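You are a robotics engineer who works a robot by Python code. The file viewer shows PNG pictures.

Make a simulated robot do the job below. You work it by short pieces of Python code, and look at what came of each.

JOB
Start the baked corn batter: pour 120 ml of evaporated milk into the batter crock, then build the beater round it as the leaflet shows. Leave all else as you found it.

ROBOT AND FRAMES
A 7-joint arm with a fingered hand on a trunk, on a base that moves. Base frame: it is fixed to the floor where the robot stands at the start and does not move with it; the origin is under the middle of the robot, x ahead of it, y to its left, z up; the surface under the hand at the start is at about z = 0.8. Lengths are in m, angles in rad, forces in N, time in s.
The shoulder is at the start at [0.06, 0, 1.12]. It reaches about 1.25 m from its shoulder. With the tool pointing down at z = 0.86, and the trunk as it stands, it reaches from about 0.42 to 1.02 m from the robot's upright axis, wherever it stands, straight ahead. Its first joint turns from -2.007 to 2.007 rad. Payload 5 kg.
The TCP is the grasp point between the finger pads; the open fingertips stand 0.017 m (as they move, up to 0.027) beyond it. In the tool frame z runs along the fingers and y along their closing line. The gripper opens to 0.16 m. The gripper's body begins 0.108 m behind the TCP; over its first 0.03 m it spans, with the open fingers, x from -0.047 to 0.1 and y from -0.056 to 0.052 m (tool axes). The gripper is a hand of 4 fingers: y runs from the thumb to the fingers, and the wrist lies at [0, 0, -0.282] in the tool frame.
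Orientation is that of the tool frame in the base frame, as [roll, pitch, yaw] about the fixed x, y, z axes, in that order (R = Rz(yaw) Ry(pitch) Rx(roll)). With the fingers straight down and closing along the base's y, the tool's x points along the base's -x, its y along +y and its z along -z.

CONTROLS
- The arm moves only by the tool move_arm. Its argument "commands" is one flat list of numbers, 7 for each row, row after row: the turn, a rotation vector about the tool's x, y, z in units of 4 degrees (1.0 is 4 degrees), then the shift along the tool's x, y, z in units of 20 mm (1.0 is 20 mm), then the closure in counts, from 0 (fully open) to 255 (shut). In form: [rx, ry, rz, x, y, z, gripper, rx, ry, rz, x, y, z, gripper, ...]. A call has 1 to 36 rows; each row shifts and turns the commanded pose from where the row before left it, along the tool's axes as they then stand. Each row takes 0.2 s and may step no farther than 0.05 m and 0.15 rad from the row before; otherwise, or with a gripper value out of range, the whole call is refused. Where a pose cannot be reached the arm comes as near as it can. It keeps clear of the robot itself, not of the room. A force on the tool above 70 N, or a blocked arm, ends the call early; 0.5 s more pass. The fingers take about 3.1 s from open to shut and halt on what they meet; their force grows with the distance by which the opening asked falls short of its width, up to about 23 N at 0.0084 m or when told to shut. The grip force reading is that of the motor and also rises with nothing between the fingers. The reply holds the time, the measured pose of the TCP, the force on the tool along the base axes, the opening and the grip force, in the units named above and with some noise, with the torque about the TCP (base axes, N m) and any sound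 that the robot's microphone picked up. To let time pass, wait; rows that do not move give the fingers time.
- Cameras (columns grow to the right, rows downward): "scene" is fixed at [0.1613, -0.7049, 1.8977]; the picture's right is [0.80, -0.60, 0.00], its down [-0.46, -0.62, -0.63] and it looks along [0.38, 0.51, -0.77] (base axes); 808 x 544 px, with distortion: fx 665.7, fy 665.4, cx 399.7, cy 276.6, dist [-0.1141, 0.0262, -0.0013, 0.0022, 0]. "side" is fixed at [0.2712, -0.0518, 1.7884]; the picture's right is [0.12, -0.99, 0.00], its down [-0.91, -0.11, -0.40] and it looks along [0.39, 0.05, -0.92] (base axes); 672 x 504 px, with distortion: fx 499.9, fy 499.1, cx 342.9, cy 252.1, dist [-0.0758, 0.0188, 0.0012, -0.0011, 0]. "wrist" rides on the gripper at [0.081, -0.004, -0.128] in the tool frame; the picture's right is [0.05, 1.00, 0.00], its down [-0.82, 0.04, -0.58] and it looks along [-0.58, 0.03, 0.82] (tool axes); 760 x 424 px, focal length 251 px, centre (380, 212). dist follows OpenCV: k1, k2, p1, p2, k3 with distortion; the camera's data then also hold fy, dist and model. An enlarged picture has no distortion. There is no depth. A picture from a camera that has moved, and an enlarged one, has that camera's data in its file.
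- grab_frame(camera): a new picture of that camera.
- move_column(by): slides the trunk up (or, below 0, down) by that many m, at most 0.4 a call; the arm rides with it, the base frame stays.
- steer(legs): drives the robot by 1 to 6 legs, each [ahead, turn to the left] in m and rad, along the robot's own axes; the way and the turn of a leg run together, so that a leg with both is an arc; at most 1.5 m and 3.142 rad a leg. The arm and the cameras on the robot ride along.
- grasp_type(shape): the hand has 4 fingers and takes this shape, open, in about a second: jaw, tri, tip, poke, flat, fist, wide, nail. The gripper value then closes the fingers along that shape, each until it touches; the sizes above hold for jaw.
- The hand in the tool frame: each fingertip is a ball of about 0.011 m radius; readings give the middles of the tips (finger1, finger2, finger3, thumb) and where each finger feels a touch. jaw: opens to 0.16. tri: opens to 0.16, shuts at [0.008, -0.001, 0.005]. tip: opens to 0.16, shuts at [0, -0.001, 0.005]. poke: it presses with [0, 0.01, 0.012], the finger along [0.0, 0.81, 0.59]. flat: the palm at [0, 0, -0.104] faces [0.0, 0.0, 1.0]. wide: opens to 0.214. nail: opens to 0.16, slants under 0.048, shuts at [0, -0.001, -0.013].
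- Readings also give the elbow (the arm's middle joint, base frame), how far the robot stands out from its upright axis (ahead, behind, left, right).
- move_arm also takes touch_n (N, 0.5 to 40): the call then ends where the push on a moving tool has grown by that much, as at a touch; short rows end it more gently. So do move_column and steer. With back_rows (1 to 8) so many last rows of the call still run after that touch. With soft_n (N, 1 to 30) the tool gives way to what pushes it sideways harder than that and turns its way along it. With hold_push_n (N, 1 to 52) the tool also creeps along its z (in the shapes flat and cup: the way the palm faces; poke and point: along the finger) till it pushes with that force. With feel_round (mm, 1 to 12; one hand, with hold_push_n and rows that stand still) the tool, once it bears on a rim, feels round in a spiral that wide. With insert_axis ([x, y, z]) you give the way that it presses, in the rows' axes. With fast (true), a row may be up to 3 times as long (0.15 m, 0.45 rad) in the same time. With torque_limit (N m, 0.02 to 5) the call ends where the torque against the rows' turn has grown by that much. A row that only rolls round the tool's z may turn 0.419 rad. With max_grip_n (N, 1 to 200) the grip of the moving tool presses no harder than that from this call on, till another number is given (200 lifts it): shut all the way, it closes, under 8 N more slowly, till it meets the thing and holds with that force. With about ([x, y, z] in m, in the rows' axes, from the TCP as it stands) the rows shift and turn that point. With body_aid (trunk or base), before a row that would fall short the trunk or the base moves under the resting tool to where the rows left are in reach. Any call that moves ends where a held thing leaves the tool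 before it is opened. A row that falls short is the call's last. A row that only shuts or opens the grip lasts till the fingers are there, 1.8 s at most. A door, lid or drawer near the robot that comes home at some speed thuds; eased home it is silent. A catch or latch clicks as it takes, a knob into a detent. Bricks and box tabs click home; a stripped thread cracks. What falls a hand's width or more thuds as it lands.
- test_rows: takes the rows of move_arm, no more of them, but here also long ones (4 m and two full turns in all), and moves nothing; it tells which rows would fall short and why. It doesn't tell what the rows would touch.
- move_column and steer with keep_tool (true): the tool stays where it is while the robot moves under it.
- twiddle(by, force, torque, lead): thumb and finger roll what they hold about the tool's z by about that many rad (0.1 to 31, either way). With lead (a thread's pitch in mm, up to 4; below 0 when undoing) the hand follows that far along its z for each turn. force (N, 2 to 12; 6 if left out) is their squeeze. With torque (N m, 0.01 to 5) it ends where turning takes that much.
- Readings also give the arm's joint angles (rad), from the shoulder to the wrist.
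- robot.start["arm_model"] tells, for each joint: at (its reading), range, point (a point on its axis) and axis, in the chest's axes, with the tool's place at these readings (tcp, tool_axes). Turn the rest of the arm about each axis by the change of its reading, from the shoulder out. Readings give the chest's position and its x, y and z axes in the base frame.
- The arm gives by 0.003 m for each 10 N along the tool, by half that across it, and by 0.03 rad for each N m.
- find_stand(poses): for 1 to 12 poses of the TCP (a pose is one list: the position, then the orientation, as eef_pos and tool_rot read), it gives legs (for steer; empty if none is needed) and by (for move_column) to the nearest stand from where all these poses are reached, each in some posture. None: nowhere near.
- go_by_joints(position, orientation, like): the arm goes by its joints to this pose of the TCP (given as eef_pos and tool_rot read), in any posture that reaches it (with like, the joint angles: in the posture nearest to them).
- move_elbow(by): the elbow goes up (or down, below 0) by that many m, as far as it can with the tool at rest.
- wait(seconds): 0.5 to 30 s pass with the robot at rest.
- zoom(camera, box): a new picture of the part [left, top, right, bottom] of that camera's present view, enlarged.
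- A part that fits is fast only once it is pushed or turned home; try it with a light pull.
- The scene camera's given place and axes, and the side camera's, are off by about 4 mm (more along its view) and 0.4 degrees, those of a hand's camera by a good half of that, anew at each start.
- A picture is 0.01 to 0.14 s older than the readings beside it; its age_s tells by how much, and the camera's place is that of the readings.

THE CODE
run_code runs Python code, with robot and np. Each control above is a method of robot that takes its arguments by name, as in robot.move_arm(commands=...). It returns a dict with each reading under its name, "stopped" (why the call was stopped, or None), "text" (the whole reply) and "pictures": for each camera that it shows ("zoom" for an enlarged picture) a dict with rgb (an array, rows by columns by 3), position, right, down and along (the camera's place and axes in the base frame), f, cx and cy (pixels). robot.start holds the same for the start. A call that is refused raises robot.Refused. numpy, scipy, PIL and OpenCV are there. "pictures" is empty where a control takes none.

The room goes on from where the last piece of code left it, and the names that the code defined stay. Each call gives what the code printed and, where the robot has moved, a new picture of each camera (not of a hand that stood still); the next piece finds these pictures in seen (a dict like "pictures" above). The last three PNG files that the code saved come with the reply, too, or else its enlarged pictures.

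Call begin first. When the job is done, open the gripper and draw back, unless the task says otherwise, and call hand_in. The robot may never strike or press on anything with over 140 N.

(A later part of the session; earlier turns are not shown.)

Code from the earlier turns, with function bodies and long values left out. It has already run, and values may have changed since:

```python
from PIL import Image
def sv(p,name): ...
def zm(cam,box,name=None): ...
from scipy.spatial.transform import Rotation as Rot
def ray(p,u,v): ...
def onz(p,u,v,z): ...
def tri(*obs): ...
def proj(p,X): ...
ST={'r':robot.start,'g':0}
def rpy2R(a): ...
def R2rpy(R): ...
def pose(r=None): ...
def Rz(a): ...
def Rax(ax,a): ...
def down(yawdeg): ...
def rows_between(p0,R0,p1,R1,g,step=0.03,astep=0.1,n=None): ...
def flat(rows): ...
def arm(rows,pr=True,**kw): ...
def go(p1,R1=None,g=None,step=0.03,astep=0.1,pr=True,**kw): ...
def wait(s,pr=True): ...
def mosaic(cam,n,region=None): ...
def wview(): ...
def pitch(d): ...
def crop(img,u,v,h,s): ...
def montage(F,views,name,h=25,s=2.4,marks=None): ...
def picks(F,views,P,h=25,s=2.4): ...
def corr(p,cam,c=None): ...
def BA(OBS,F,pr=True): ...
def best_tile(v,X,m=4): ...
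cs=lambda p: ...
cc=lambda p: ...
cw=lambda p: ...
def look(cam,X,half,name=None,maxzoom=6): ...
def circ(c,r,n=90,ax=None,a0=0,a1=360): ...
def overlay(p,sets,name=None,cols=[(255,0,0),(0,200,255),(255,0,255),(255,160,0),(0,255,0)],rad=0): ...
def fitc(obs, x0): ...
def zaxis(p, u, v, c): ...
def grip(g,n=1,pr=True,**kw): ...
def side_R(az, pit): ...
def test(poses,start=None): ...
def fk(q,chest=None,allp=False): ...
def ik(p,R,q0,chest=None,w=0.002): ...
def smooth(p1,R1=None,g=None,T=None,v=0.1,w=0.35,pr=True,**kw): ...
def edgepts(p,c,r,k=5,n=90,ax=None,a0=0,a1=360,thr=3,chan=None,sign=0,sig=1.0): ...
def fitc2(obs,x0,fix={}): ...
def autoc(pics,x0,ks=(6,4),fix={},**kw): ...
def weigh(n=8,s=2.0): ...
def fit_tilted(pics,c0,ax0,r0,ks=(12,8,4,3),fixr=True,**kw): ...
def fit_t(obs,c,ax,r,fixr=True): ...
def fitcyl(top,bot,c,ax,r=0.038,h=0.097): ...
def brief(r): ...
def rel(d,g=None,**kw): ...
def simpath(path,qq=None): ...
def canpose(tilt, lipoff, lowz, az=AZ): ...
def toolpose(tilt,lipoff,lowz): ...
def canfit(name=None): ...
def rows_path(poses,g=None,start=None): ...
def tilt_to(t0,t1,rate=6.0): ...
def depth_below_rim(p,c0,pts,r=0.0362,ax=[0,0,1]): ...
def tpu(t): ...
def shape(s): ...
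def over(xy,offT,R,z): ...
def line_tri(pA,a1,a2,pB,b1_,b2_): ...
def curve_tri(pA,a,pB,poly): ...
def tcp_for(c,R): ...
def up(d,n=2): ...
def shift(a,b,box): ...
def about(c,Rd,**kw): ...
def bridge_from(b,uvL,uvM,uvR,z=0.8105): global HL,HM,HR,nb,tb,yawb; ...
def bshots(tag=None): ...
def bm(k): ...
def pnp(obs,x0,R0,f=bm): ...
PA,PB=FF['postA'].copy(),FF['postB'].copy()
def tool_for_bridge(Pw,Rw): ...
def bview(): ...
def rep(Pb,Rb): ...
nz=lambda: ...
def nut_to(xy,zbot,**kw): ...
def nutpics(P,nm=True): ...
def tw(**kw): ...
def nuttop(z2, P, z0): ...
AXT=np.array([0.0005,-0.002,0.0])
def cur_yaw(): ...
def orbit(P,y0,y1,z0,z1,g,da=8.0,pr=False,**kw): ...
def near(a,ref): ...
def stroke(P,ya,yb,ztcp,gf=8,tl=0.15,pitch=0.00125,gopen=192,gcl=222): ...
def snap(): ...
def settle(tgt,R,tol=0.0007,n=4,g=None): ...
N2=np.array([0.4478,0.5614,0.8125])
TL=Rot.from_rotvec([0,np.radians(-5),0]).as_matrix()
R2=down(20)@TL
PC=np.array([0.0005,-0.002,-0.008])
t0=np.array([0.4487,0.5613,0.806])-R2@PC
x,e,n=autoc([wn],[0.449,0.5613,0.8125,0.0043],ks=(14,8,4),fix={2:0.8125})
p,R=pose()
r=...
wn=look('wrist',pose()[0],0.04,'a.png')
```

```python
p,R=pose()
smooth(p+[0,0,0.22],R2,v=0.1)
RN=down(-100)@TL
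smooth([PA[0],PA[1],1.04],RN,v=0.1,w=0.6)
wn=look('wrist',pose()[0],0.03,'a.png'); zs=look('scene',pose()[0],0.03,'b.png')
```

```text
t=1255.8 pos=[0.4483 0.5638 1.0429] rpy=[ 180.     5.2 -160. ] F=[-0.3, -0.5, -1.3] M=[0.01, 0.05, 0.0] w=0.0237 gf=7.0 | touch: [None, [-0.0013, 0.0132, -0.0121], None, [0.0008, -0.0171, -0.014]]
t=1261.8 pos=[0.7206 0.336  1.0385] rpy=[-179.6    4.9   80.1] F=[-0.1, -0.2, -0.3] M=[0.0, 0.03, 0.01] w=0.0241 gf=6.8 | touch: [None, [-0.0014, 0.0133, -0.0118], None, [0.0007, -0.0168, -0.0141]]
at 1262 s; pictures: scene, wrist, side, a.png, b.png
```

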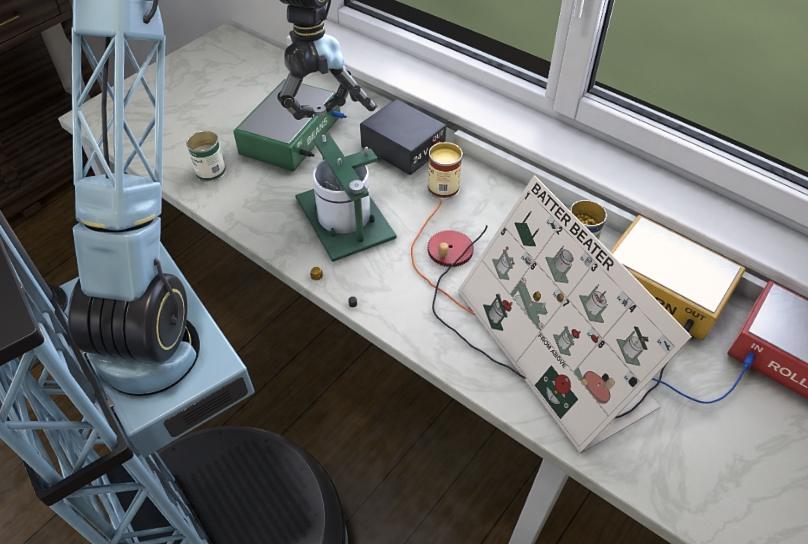

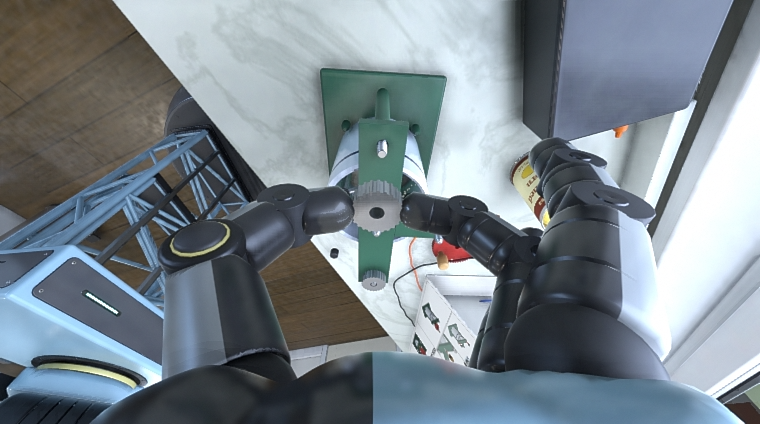

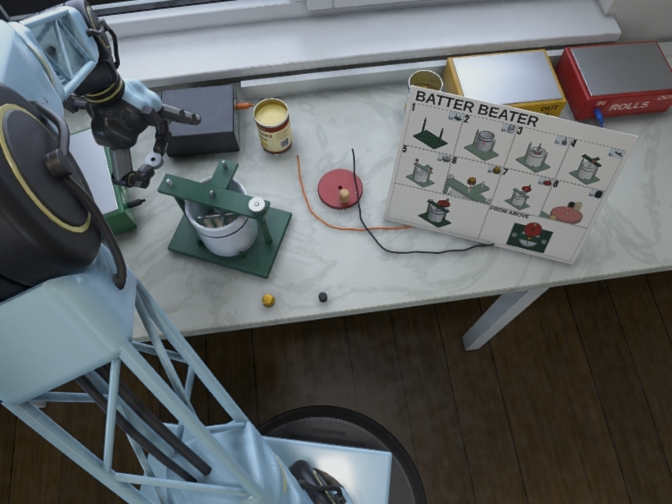

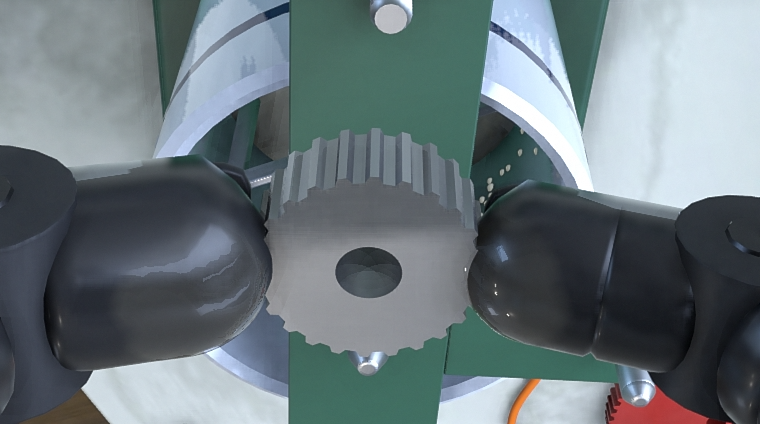

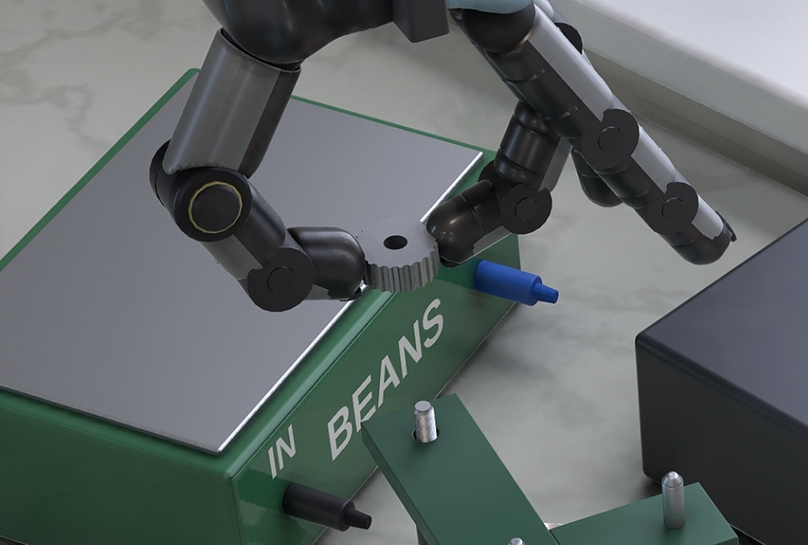

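```python
NT=np.array([0.0,-0.0018,-0.0125])
r=nut_to(PA,PA[2]+0.008,step=0.015); wait(0.6,False)
def nutfit():
    p,R=pose(); c0=p+R@NT
    wn=look('wrist',c0,0.03); zs=look('scene',c0,0.03); sd=look('side',c0,0.03)
    ax=[0,0,1]
    out={}
    for nm,pc,ks in (('w',wn,(20,10,4)),('s',zs,(6,4,3)),('d',sd,(6,4,3))):
        x,e,n=autoc([pc],[c0[0],c0[1],c0[2],0.0044],ks=ks,fix={2:c0[2]}); out[nm]=(pc,x,e,n)
        print(nm,x,e,n)
    obs=[(out[k][0],*proj(out[k][0],out[k][1][:3])[0]) for k in 'wsd']
    return wn,zs,sd,out,obs
wn,zs,sd,out,obs=nutfit()
c,ax,r_,e=fit_tilted([wn],out['w'][1][:3],[0,0,1],0.0044,ks=(6,4,3)); print(c,ax,e)
sv(wn,'a.png'); sv(zs,'b.png'); sv(sd,'c.png')
```

```text
t=1263.0 pos=[0.7229 0.3345 0.9866] rpy=[179.8   4.9  80.1] F=[-0.1, -0.1, 0.3] M=[0.02, 0.0, -0.01] w=0.0241 gf=6.9 | touch: [None, [-0.001, 0.0134, -0.0123], None, [0.0004, -0.0174, -0.0138]]
w [0.7205 0.3345 0.9988 0.0045] 0.0 [90]
s [0.7209 0.3391 0.9988 0.0043] 1e-05 [90]
d [0.7207 0.3383 0.9988 0.0043] 0.0 [90]
[0.7207 0.336  1.0006] [-0.008   0.0033  1.    ] 2.7537122515887413e-06
at 1264 s; pictures: scene, wrist, side, a.png, b.png, c.png
```

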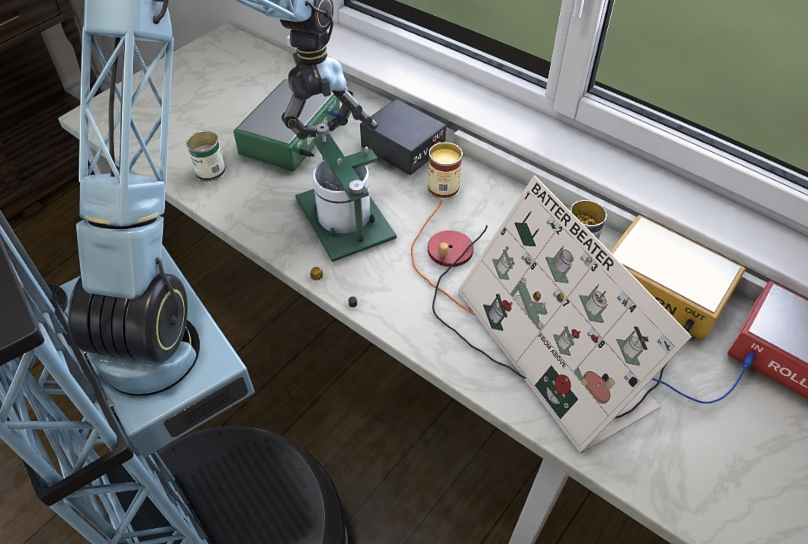

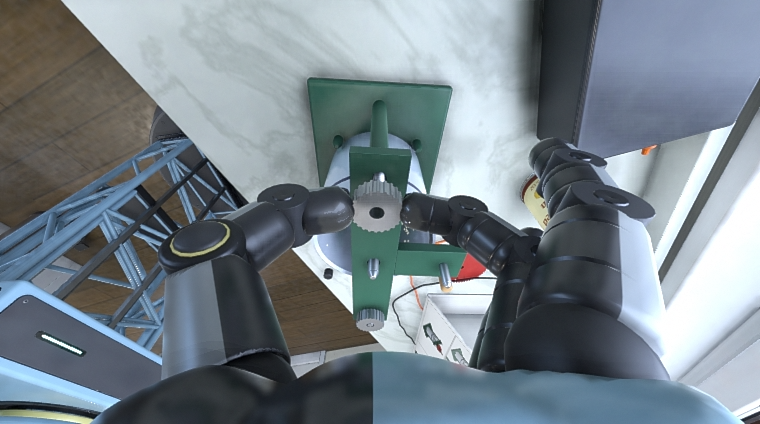

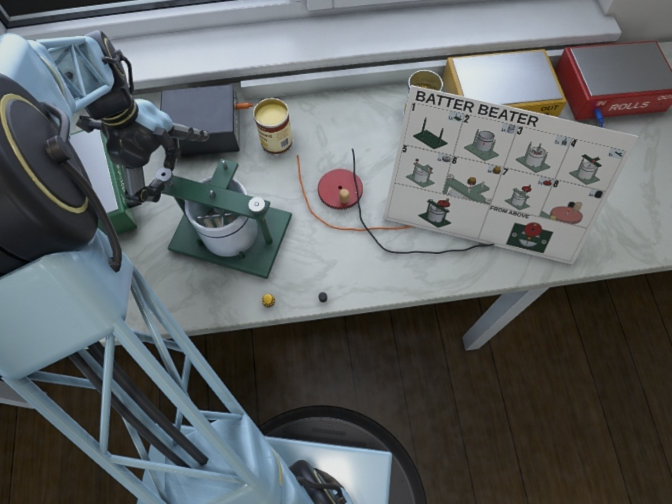

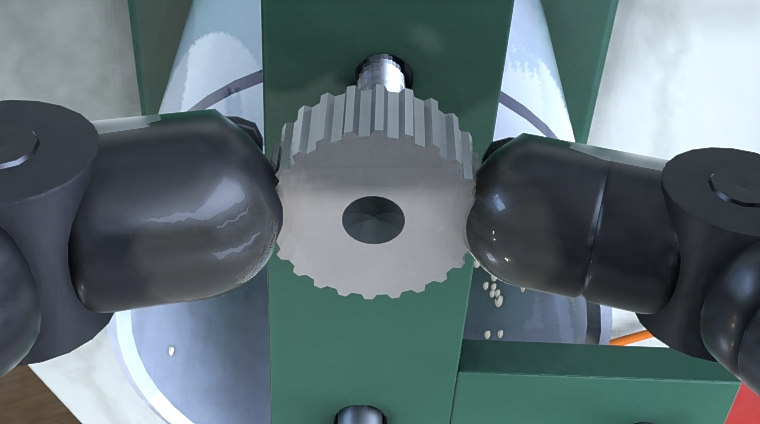

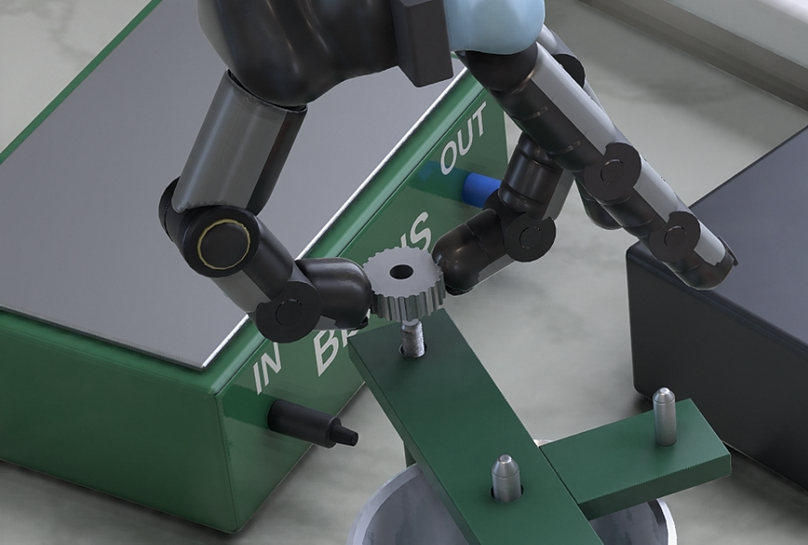

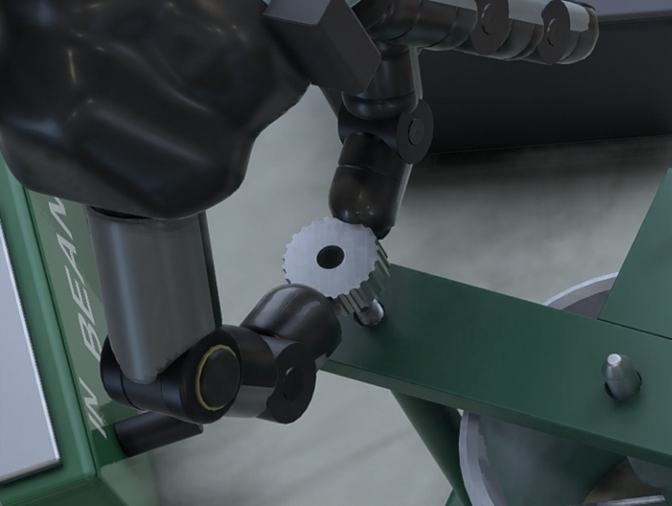

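```python
X,e=tri(*obs); print(X,e)
p,R=pose(); NT=R.T@(X-p); print(NT)
d=np.array([PA[0]-X[0],PA[1]-X[1],0])*0.7
r=go(p+d+[0,0,-0.008],RN,step=0.002,touch_n=2); wait(0.6)
wn,zs,sd,out,obs=nutfit(); X,e=tri(*obs); print(X,e)
sv(wn,'a.png'); sv(zs,'b.png')
```

```text
[0.72   0.3369 1.0009] [0.0009, 0.0003, 0.0006]
[ 0.0003 -0.0035 -0.0146]
t=1265.0 pos=[0.7224 0.3348 0.9779] rpy=[179.8   4.9  79.6] F=[0.4, 0.8, -1.4] M=[0.0, 0.04, -0.01] w=0.0241 gf=6.8 | touch: [None, [-0.0008, 0.0131, -0.0115], None, [0.001, -0.0168, -0.0134]]
t=1265.6 pos=[0.7223 0.3347 0.9782] rpy=[179.8   4.9  79.6] F=[0.6, 0.2, -0.5] M=[0.0, -0.01, -0.01] w=0.0241 gf=6.8 | mean force: [0.21, 0.25, -0.49] | touch: [None, [-0.0013, 0.0139, -0.0118], None, [0.0012, -0.0169, -0.0141]]
w [0.7213 0.3364 0.9927 0.0043] 0.0 [90]
s [0.7199 0.3358 0.9927 0.0043] 0.0 [90]
d [0.7197 0.3363 0.9927 0.0043] 0.0 [90]
[0.7206 0.3364 0.9922] [0.0008, 0.0003, 0.0005]
at 1266 s; pictures: scene, wrist, side, a.png, b.png
```

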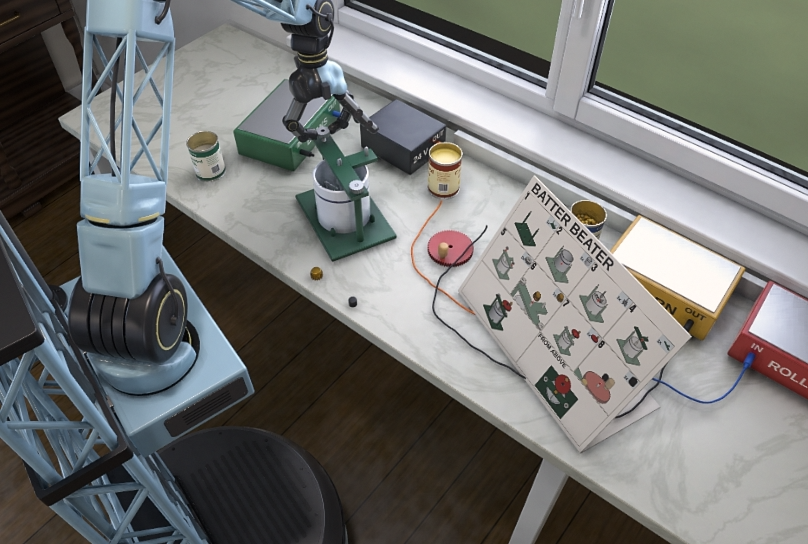

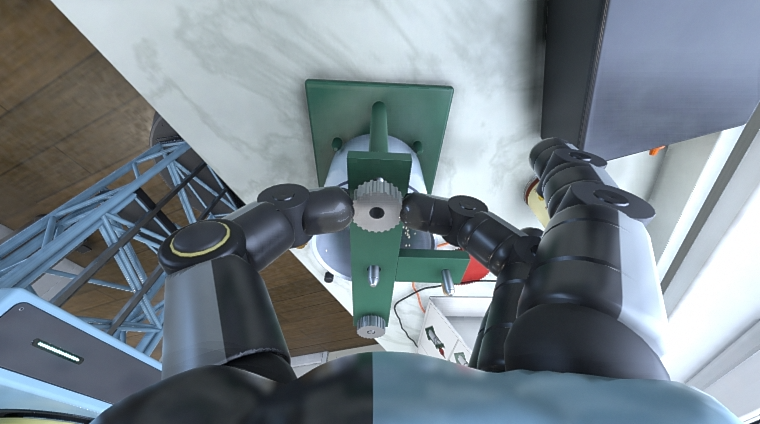

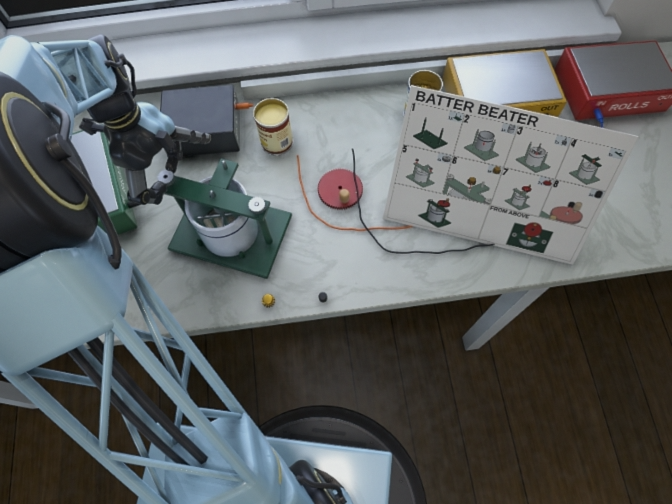

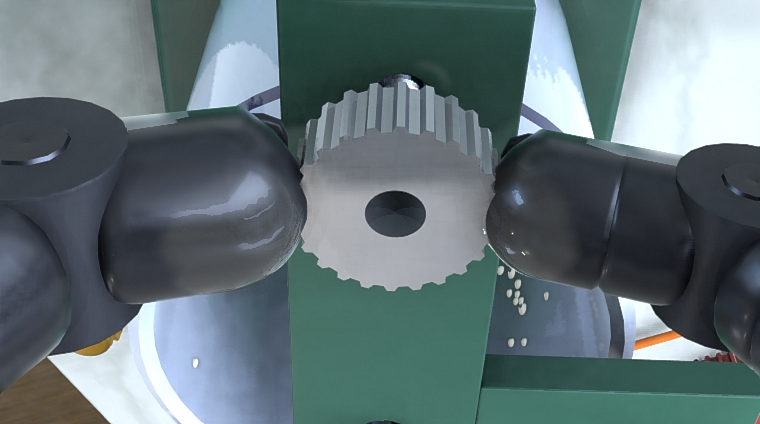

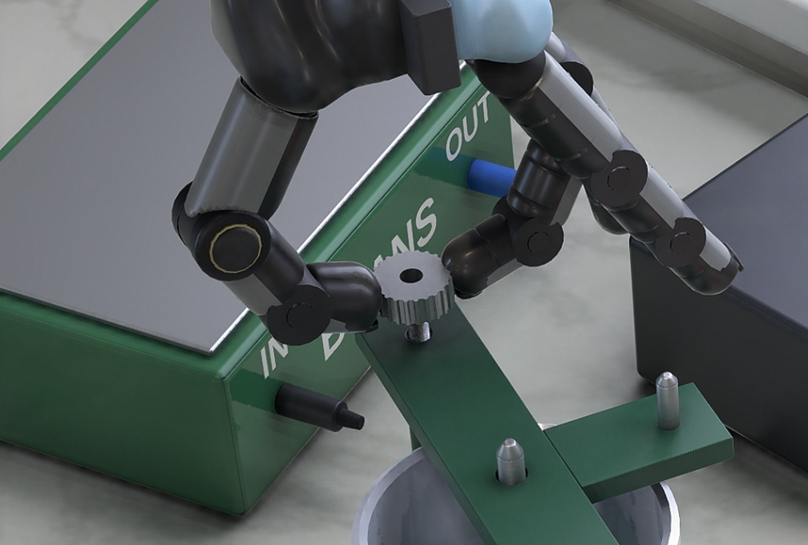

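```python
r=arm([[0,0,0,*(pose()[1].T@[0,0,-0.001]/0.02),222]]*12,touch_n=2.5); wait(0.6)
wn,zs,sd,out,obs=nutfit(); X,e=tri(*obs); print(X,e)
sv(wn,'a.png'); sv(zs,'b.png')
```

```text
t=1268.2 pos=[0.7222 0.3337 0.9698] rpy=[179.8   4.9  79.6] F=[1.6, 1.1, -1.6] M=[-0.02, 0.04, -0.01] w=0.0241 gf=6.8 STOP:stopped in row 10: the force on the tool changed by as much as was asked; the commanded pose now lies on the r | touch: [None, [-0.001, 0.0132, -0.0117], None, [0.0022, -0.0161, -0.0146]]
t=1268.8 pos=[0.7222 0.3337 0.9697] rpy=[179.8   4.9  79.6] F=[1.1, 1.1, -2.8] M=[-0.02, 0.04, 0.0] w=0.0241 gf=7.3 | mean force: [1.44, 1.14, -1.24] | touch: [None, [-0.0008, 0.0128, -0.012], None, [0.0017, -0.0179, -0.0151]]
w [0.7222 0.3358 0.9842 0.0043] 1e-05 [79]
s [0.7199 0.335  0.9842 0.0043] 0.0 [90]
d [0.7199 0.3357 0.9842 0.0043] 0.0 [90]
[0.721  0.3359 0.9834] [0.0012, 0.0006, 0.0007]
at 1269 s; pictures: scene, wrist, side, a.png, b.png
```

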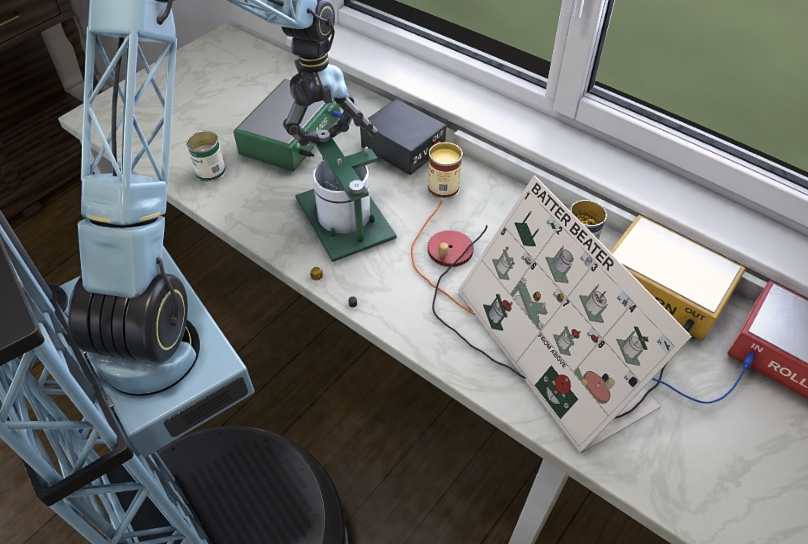

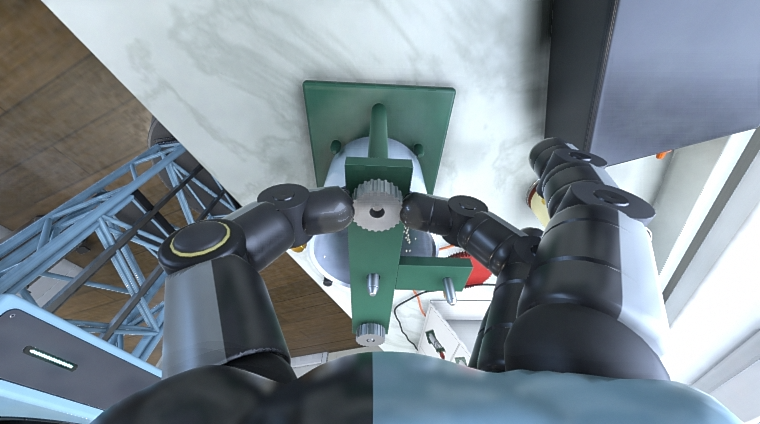

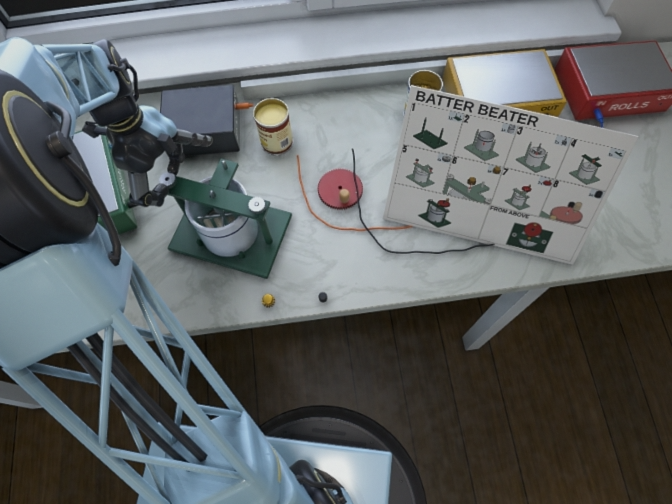

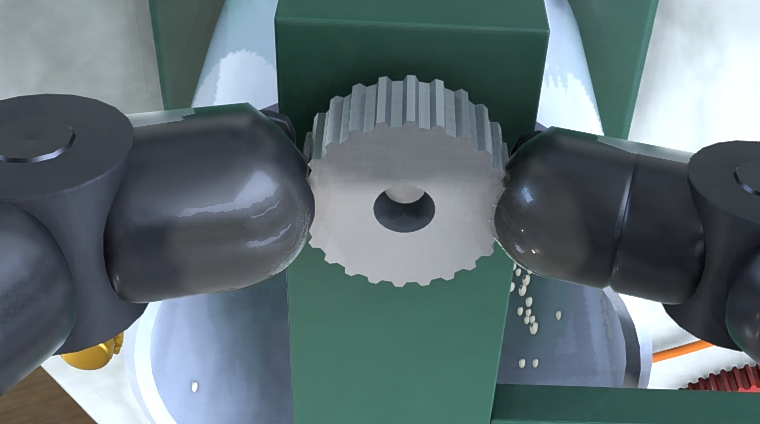

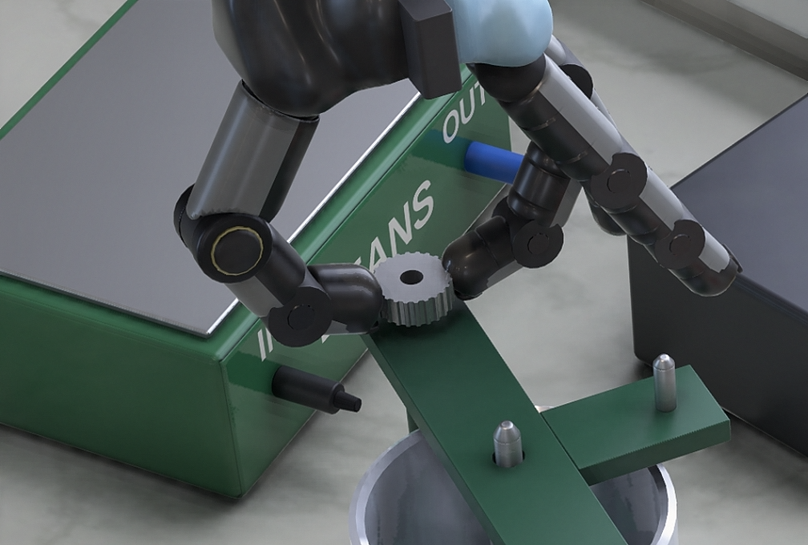

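```python
grip(192,3,True)
tgt=np.array([PA[0],PA[1],0.970])-down(-100)@AXT
smooth(tgt,down(-100)); wait(0.5,False); print(settle(tgt,down(-100)))
simpath([(tgt,down(-20)),(tgt,down(60))])
def stroke(P,ya,yb,ztcp,gf=8,tl=0.15,pitch=0.00125,gopen=192,gcl=222):
    y=near(cur_yaw(),yb); p,R=pose()
    if ST['g']!=gopen: grip(gopen,2,False)
    p,R=pose()
    orbit(P,y,ya,p[2],ztcp+0.0005,gopen); wait(0.5,False)
    tgt=np.array([P[0],P[1],ztcp])-down(ya)@AXT
    e=settle(tgt,down(ya),0.0009,2)
    if e[2]<-0.001: up(-e[2],1)
    r=arm([[0,0,0,0,0,0,gcl]]*3,pr=False,max_grip_n=gf); p,R=pose(); w=r['gripper_width']; F0=r.get('mean force')
    n=int(np.ceil(abs(yb-ya)/8.0)); a=np.radians(abs(yb-ya))/n
    r=arm([[0,0,a/np.radians(4),0,0,pitch*a/2/np.pi/0.02,gcl]]*n+[[0,0,0,0,0,0,gcl]],pr=False,about=list(AXT),torque_limit=tl)
    print('z %.4f->%.4f yaw %.0f w %.4f F0 %s F %s M %s %s'%(p[2],r['eef_pos'][2],near(cur_yaw(),yb),w,F0,r['wrist_force'],r['moment'],(r['stopped'] or '')[:70]),[r[k] for k in r if 'sound' in k or 'heard' in k])
    return r
for i in range(2):
    r=stroke(PA,55,-100,0.9695-0.0005*i)
    if r['stopped']: break
def npics(P):
    wn=look('wrist',[P[0],P[1],0.98],0.03,'a.png'); zs=look('scene',[P[0],P[1],0.98],0.03)
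    u,v=proj(zs,[P[0],P[1],0.978])[0]; Image.fromarray(crop(zs['rgb'],u,v,110,2.6)).save('b.png')
    best=None
    for z0 in (0.983,0.981,0.979):
        x,e,n=autoc([zs],[P[0],P[1],z0,0.0043],ks=(3,2),fix={2:z0})
        print(z0,zaxis(zs,*proj(zs,x[:3])[0],P),round(x[3],4),e,n)
npics(PA)
```

```text
t=1270.7 pos=[0.7218 0.3334 0.9703] rpy=[179.8   4.9  79.6] F=[-0.4, 0.5, 0.0] M=[0.0, -0.02, 0.02] w=0.0394 gf=0.1 | mean force: [0.17, 0.32, -0.56]
t=1272.1 pos=[0.7226 0.3364 0.9691] rpy=[-179.7    0.1   80.2] F=[-0.3, -0.1, 0.0] M=[0.01, -0.05, 0.0] w=0.0394 gf=0.0
[ 0.0005 -0.0001  0.0001]
[0.722 0.335 0.97 ] [-0.46  0.5   0.12  1.84 -0.08  0.81 -0.6 ] 0.0 [[0.43, 0.13, 1.54], [0.72, 0.34, 1.25]]
[0.722 0.335 0.97 ] [-0.2   0.54  0.46  1.84 -0.31  0.84 -1.81] 0.0 [[0.46, 0.08, 1.53], [0.72, 0.34, 1.25]]
z 0.9712->0.9705 yaw -101 w 0.0245 F0 [0.67, -0.32, 0.02] F [2.7, 0.5, 0.6] M [-0.04, 0.03, 0.02]  []
z 0.9689->0.9685 yaw -101 w 0.0250 F0 [0.53, -0.27, -0.09] F [2.4, 1.8, -0.1] M [-0.04, 0.0, 0.02]  []
0.983 (np.float64(0.9823), 0.0002) 0.0043 1e-05 [90]
0.981 (np.float64(0.9823), 0.0002) 0.0043 3e-05 [90]
0.979 (np.float64(0.9823), 0.0001) 0.0043 4e-05 [64]
at 1303 s; pictures: scene, wrist, side, a.png, b.png
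```

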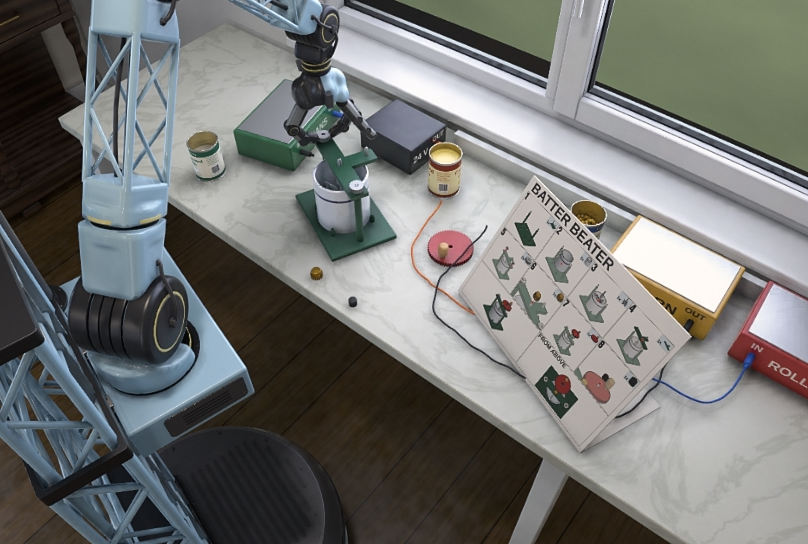

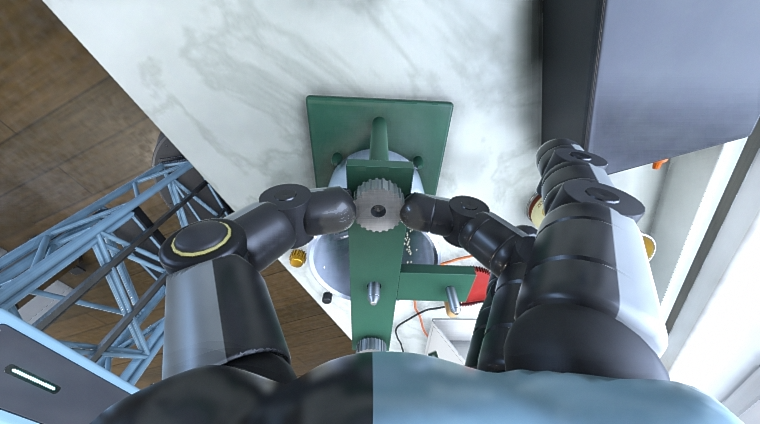

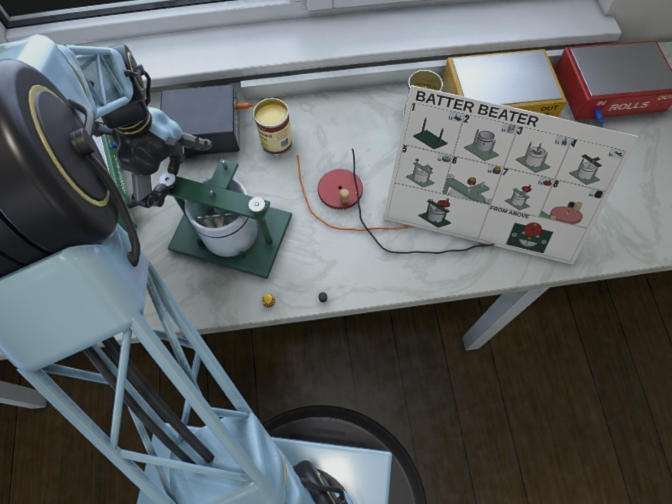

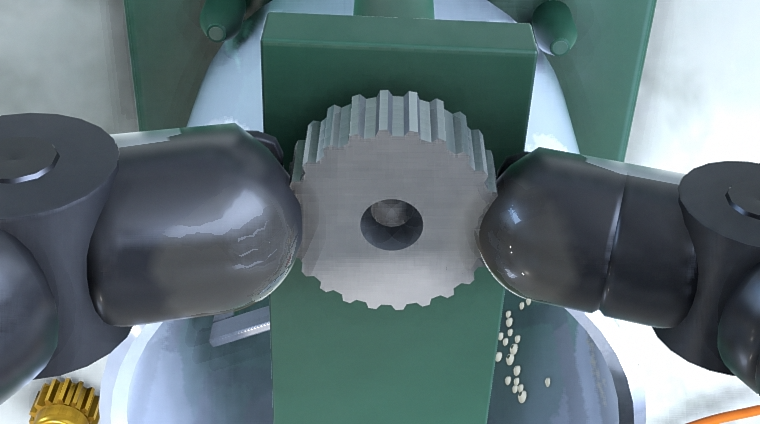

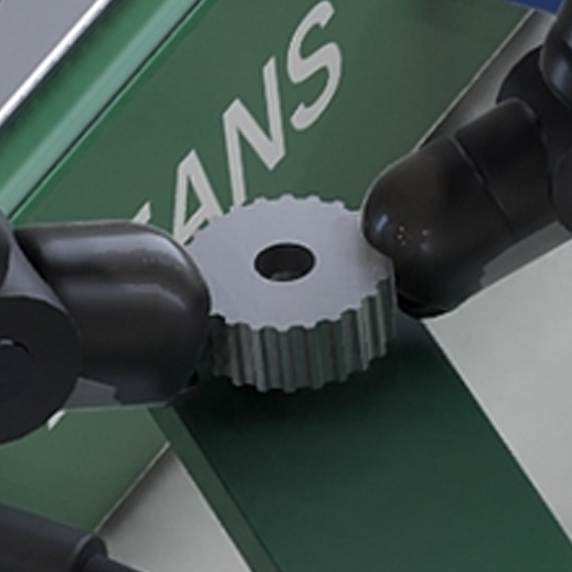

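```python
for i in range(6):
    r=stroke(PA,55,-100,max(0.9663,0.9685-0.00054*i))
    if r['stopped']: break
npics(PA)
```

```text
z 0.9692->0.9697 yaw -100 w 0.0251 F0 [1.17, -0.72, 0.05] F [3.6, 1.9, -0.4] M [-0.01, 0.02, 0.01]  []
z 0.9684->0.9670 yaw -100 w 0.0242 F0 [0.39, -0.49, 0.35] F [2.6, 1.8, 1.5] M [-0.04, -0.01, 0.01]  []
z 0.9672->0.9671 yaw -100 w 0.0248 F0 [0.95, -0.76, 0.1] F [1.3, -4.5, -0.3] M [0.02, -0.02, 0.04]  []
z 0.9678->0.9671 yaw -100 w 0.0247 F0 [0.52, 0.05, -0.24] F [-2.3, 3.9, 1.0] M [-0.04, -0.02, 0.06]  []
z 0.9663->0.9667 yaw -100 w 0.0249 F0 [0.88, -0.75, -0.01] F [2.7, 0.1, 0.1] M [0.02, 0.05, 0.0]  []
z 0.9666->0.9653 yaw -100 w 0.0250 F0 [1.47, -0.91, 0.19] F [4.6, -0.1, -0.4] M [0.06, 0.05, 0.04]  []
0.983 (np.float64(0.9872), 0.0019) 0.0088 0.00013 [22]
0.981 (np.float64(0.9796), 0.0001) 0.0039 0.00012 [79]
0.979 (np.float64(0.9791), 0.0001) 0.0043 3e-05 [75]
at 1391 s; pictures: scene, wrist, side, a.png, b.png
```

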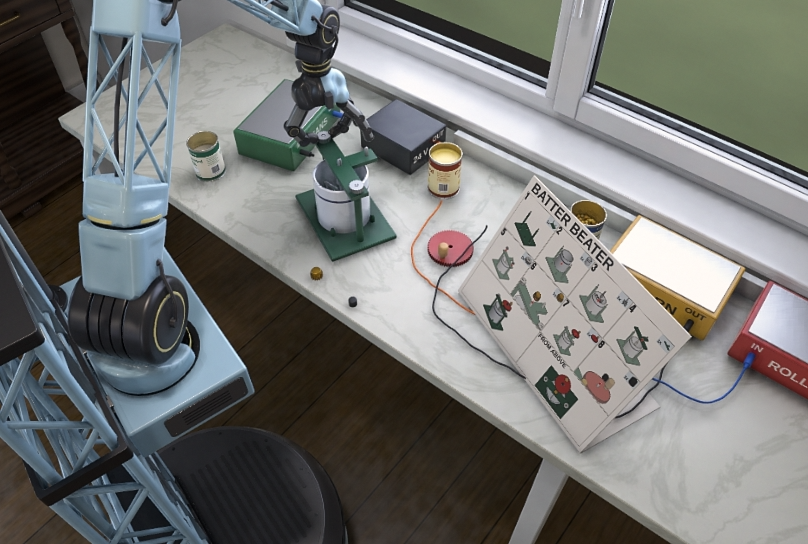

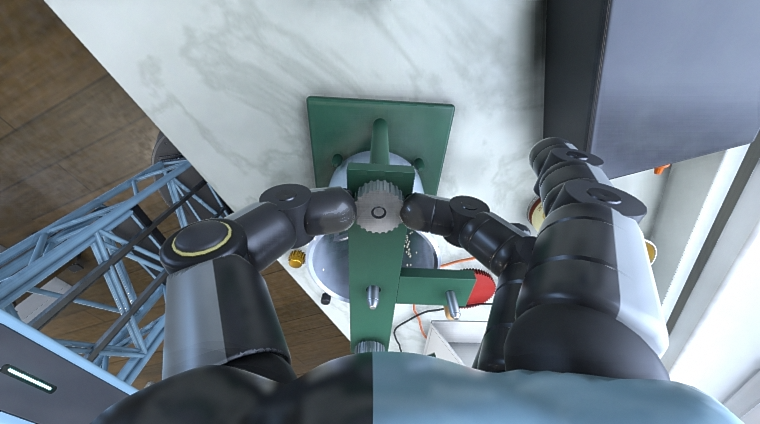

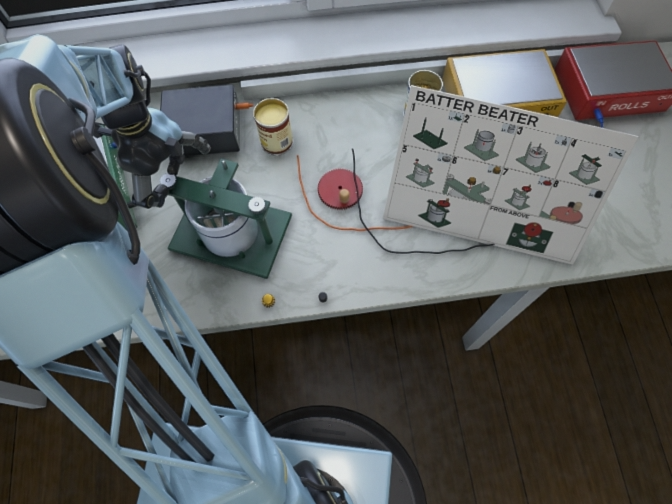

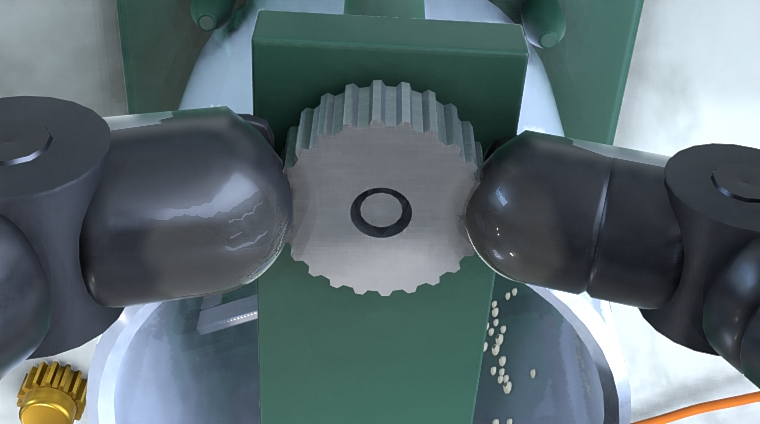

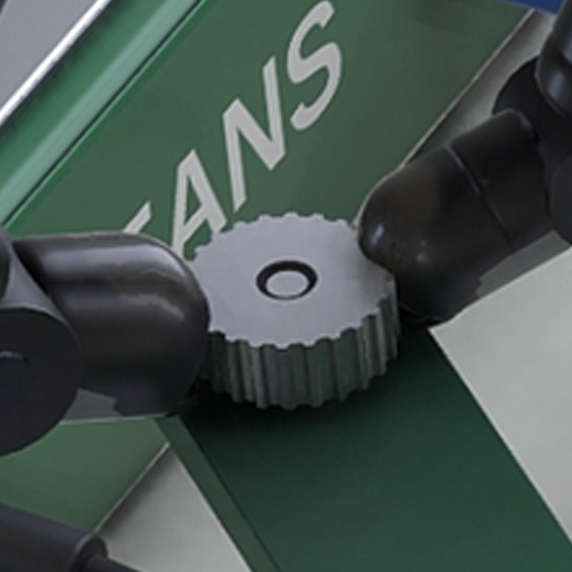

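```python
for i in range(3):
    r=stroke(PA,55,-100,0.9665,gf=14,tl=0.18,gcl=228)
    if r['stopped']: break
print(r['text'])
npics(PA)
```

```text
z 0.9658->0.9668 yaw -100 w 0.0247 F0 [1.46, -1.2, 0.13] F [2.4, 1.9, 0.9] M [-0.03, 0.0, 0.03]  []
z 0.9662->0.9678 yaw -100 w 0.0247 F0 [1.58, -1.32, 0.65] F [-0.1, -1.8, 1.4] M [0.01, 0.03, 0.18] stopped in row 21: the torque grew by the amount asked; the commanded  []
time: 1421.7
eef_pos: [0.7241, 0.3364, 0.9678]
tool_rot: [-3.14, -0.001, 1.401]
wrist_force: [-0.1, -1.8, 1.4]
moment: [0.01, 0.03, 0.18]
gripper_width: 0.0239
gripper_force: 13.6
shape: nail
fingertips: [[0.0296, 0.0945, 0.0048], [-0.0001, 0.0214, -0.0121], [-0.0299, 0.0954, 0.0045], [0.0001, -0.025, -0.0141]]
touch: [-, [-0.0009, 0.0128, -0.0109], -, [0.001, -0.0156, -0.0109]]
joint angles: [-0.71, 0.508, -0.201, 1.836, 0.136, 0.812, 0.609]
elbow: [0.3964, 0.1767, 1.5367]
joints allow a turn about the tool's z of: [3.142, -4.538]
trunk travel left (down, up): [-0.475, 0.515]
robot x, y, heading: [0.118, -0.0005, 0.001]
stands out: [0.715, 0.31, 0.444, 0.35]
chest position: [0.1192, -0.0005, 1.1208]
chest axes: [[1.0, 0.0, 0.0], [0.0, 1.0, -0.0001], [0.0, 0.0001, 1.0]]
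stopped in row 21: the torque grew by the amount asked; the commanded pose is now the measured one
0.983 (np.float64(0.9882), 0.0003) 0.01 0.00021 [17]
0.981 (np.float64(0.9791), 0.0001) 0.0037 0.00017 [60]
0.979 (np.float64(0.9783), 0.0001) 0.0044 4e-05 [90]
at 1422 s; pictures: scene, wrist, side, a.png, b.png
```

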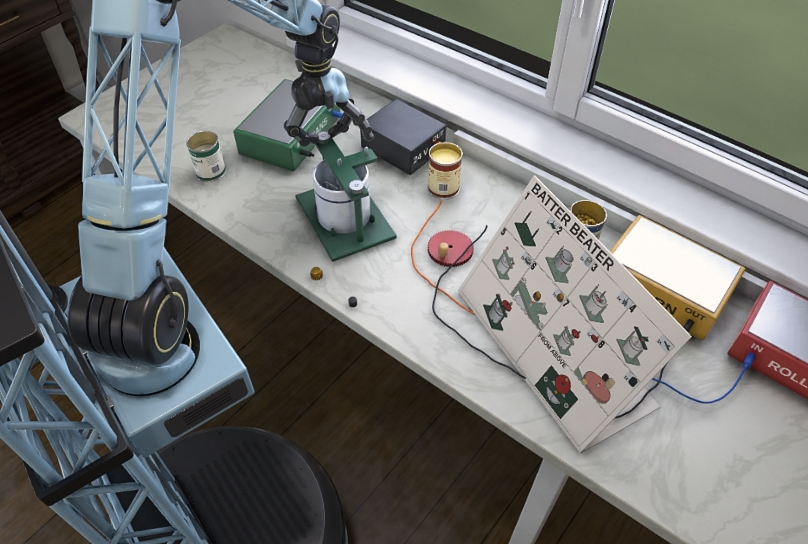

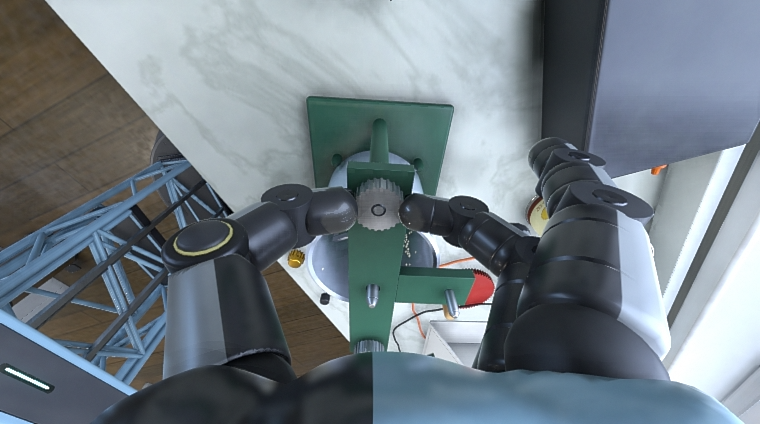

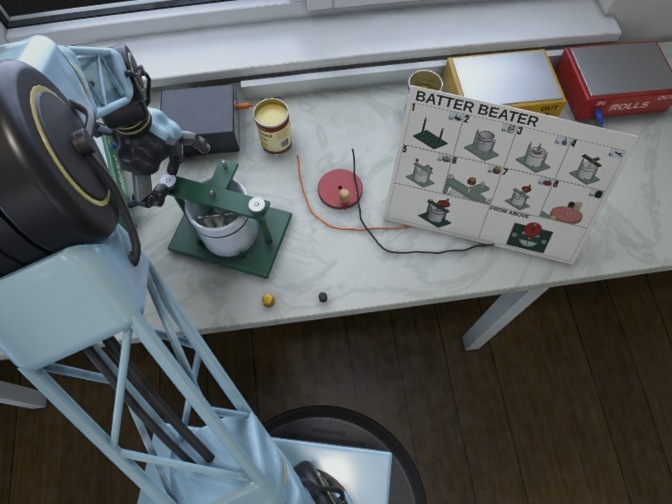

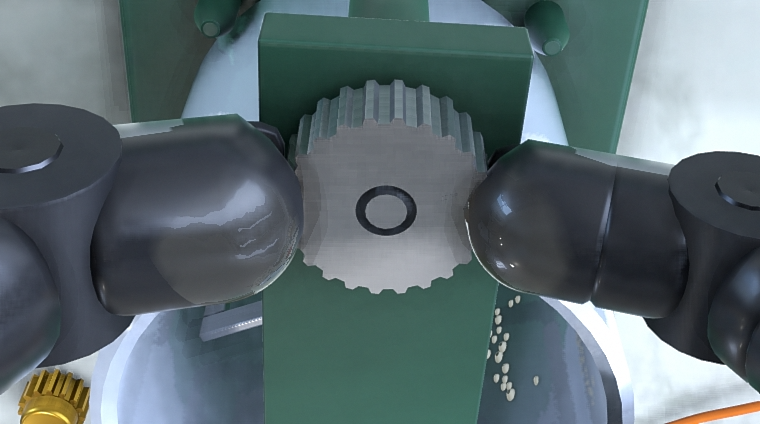

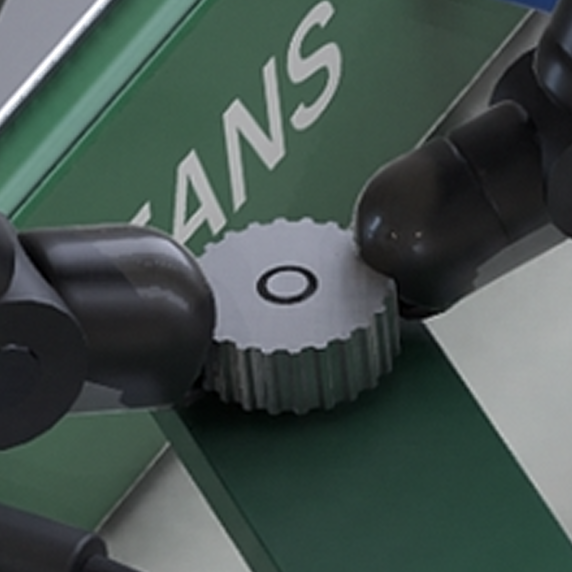

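```python
grip(192,2,False)
p,R=pose(); orbit(PA,near(cur_yaw(),-100),-72,p[2],0.967,192); wait(0.5,False)
tgt=np.array([PA[0],PA[1],0.9663])-down(-72)@AXT
e=settle(tgt,down(-72)); print(e)
if e[2]<-0.001: up(-e[2],1)
r=arm([[0,0,0,0,0,0,229]]*4,pr=True,max_grip_n=15)
def snap(P):
    z2=look('scene',[P[0],P[1],0.978],0.03); u,v=proj(z2,[P[0],P[1],0.978])[0]
    return crop(z2['rgb'],u,v,70,2.5)
ims=[snap(PA)]
for i in range(7):
    r=arm([[0,0,1.3,0,0,0,229]]+[[0,0,0,0,0,0,229]]*3,pr=False,about=list(AXT))
    r=wait(0.6,False)
    print(round(cur_yaw(),1),r['eef_pos'],r['wrist_force'],r['moment'],r['gripper_width'],r['gripper_force'])
    ims.append(snap(PA))
    if abs(r['moment'][2])>0.27: break
while len(ims)<8: ims.append(ims[-1]*0)
Image.fromarray(np.vstack([np.hstack(ims[:4]),np.hstack(ims[4:])])).save('a.png')
```

```text
[0.0009 0.0004 0.0002]
t=1431.8 pos=[0.7233 0.3358 0.9665] rpy=[179.8   0.1 107.8] F=[-2.6, -1.0, 2.3] M=[0.03, -0.04, 0.09] w=0.0240 gf=15.2 | mean force: [-1.58, -0.81, 0.52] | touch: [None, [-0.0009, 0.0129, -0.0112], None, [0.0025, -0.0175, -0.0111]]
-77.3 [0.7232, 0.3356, 0.9666] [-2.9, -0.2, 2.9] [0.03, -0.02, 0.1] 0.024 15.0
-82.5 [0.7232, 0.3345, 0.9687] [-1.0, -2.0, 2.6] [0.01, 0.01, 0.15] 0.024 15.1
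-87.4 [0.723, 0.3344, 0.9689] [-1.4, -0.2, 2.9] [0.0, -0.01, 0.12] 0.0241 14.6
-92.8 [0.7223, 0.336, 0.9693] [-0.2, 0.1, 3.2] [0.02, 0.03, 0.13] 0.024 14.5
-97.6 [0.7224, 0.336, 0.9695] [-1.9, -0.9, 3.3] [-0.01, 0.03, 0.2] 0.0241 15.2
-102.9 [0.7225, 0.3359, 0.9694] [-4.3, 0.5, 3.9] [-0.01, -0.02, 0.22] 0.024 14.8
-108.3 [0.7224, 0.3359, 0.9696] [-3.6, -0.5, 4.7] [0.03, 0.0, 0.26] 0.024 14.6
at 1442 s; pictures: scene, wrist, side, a.png
```

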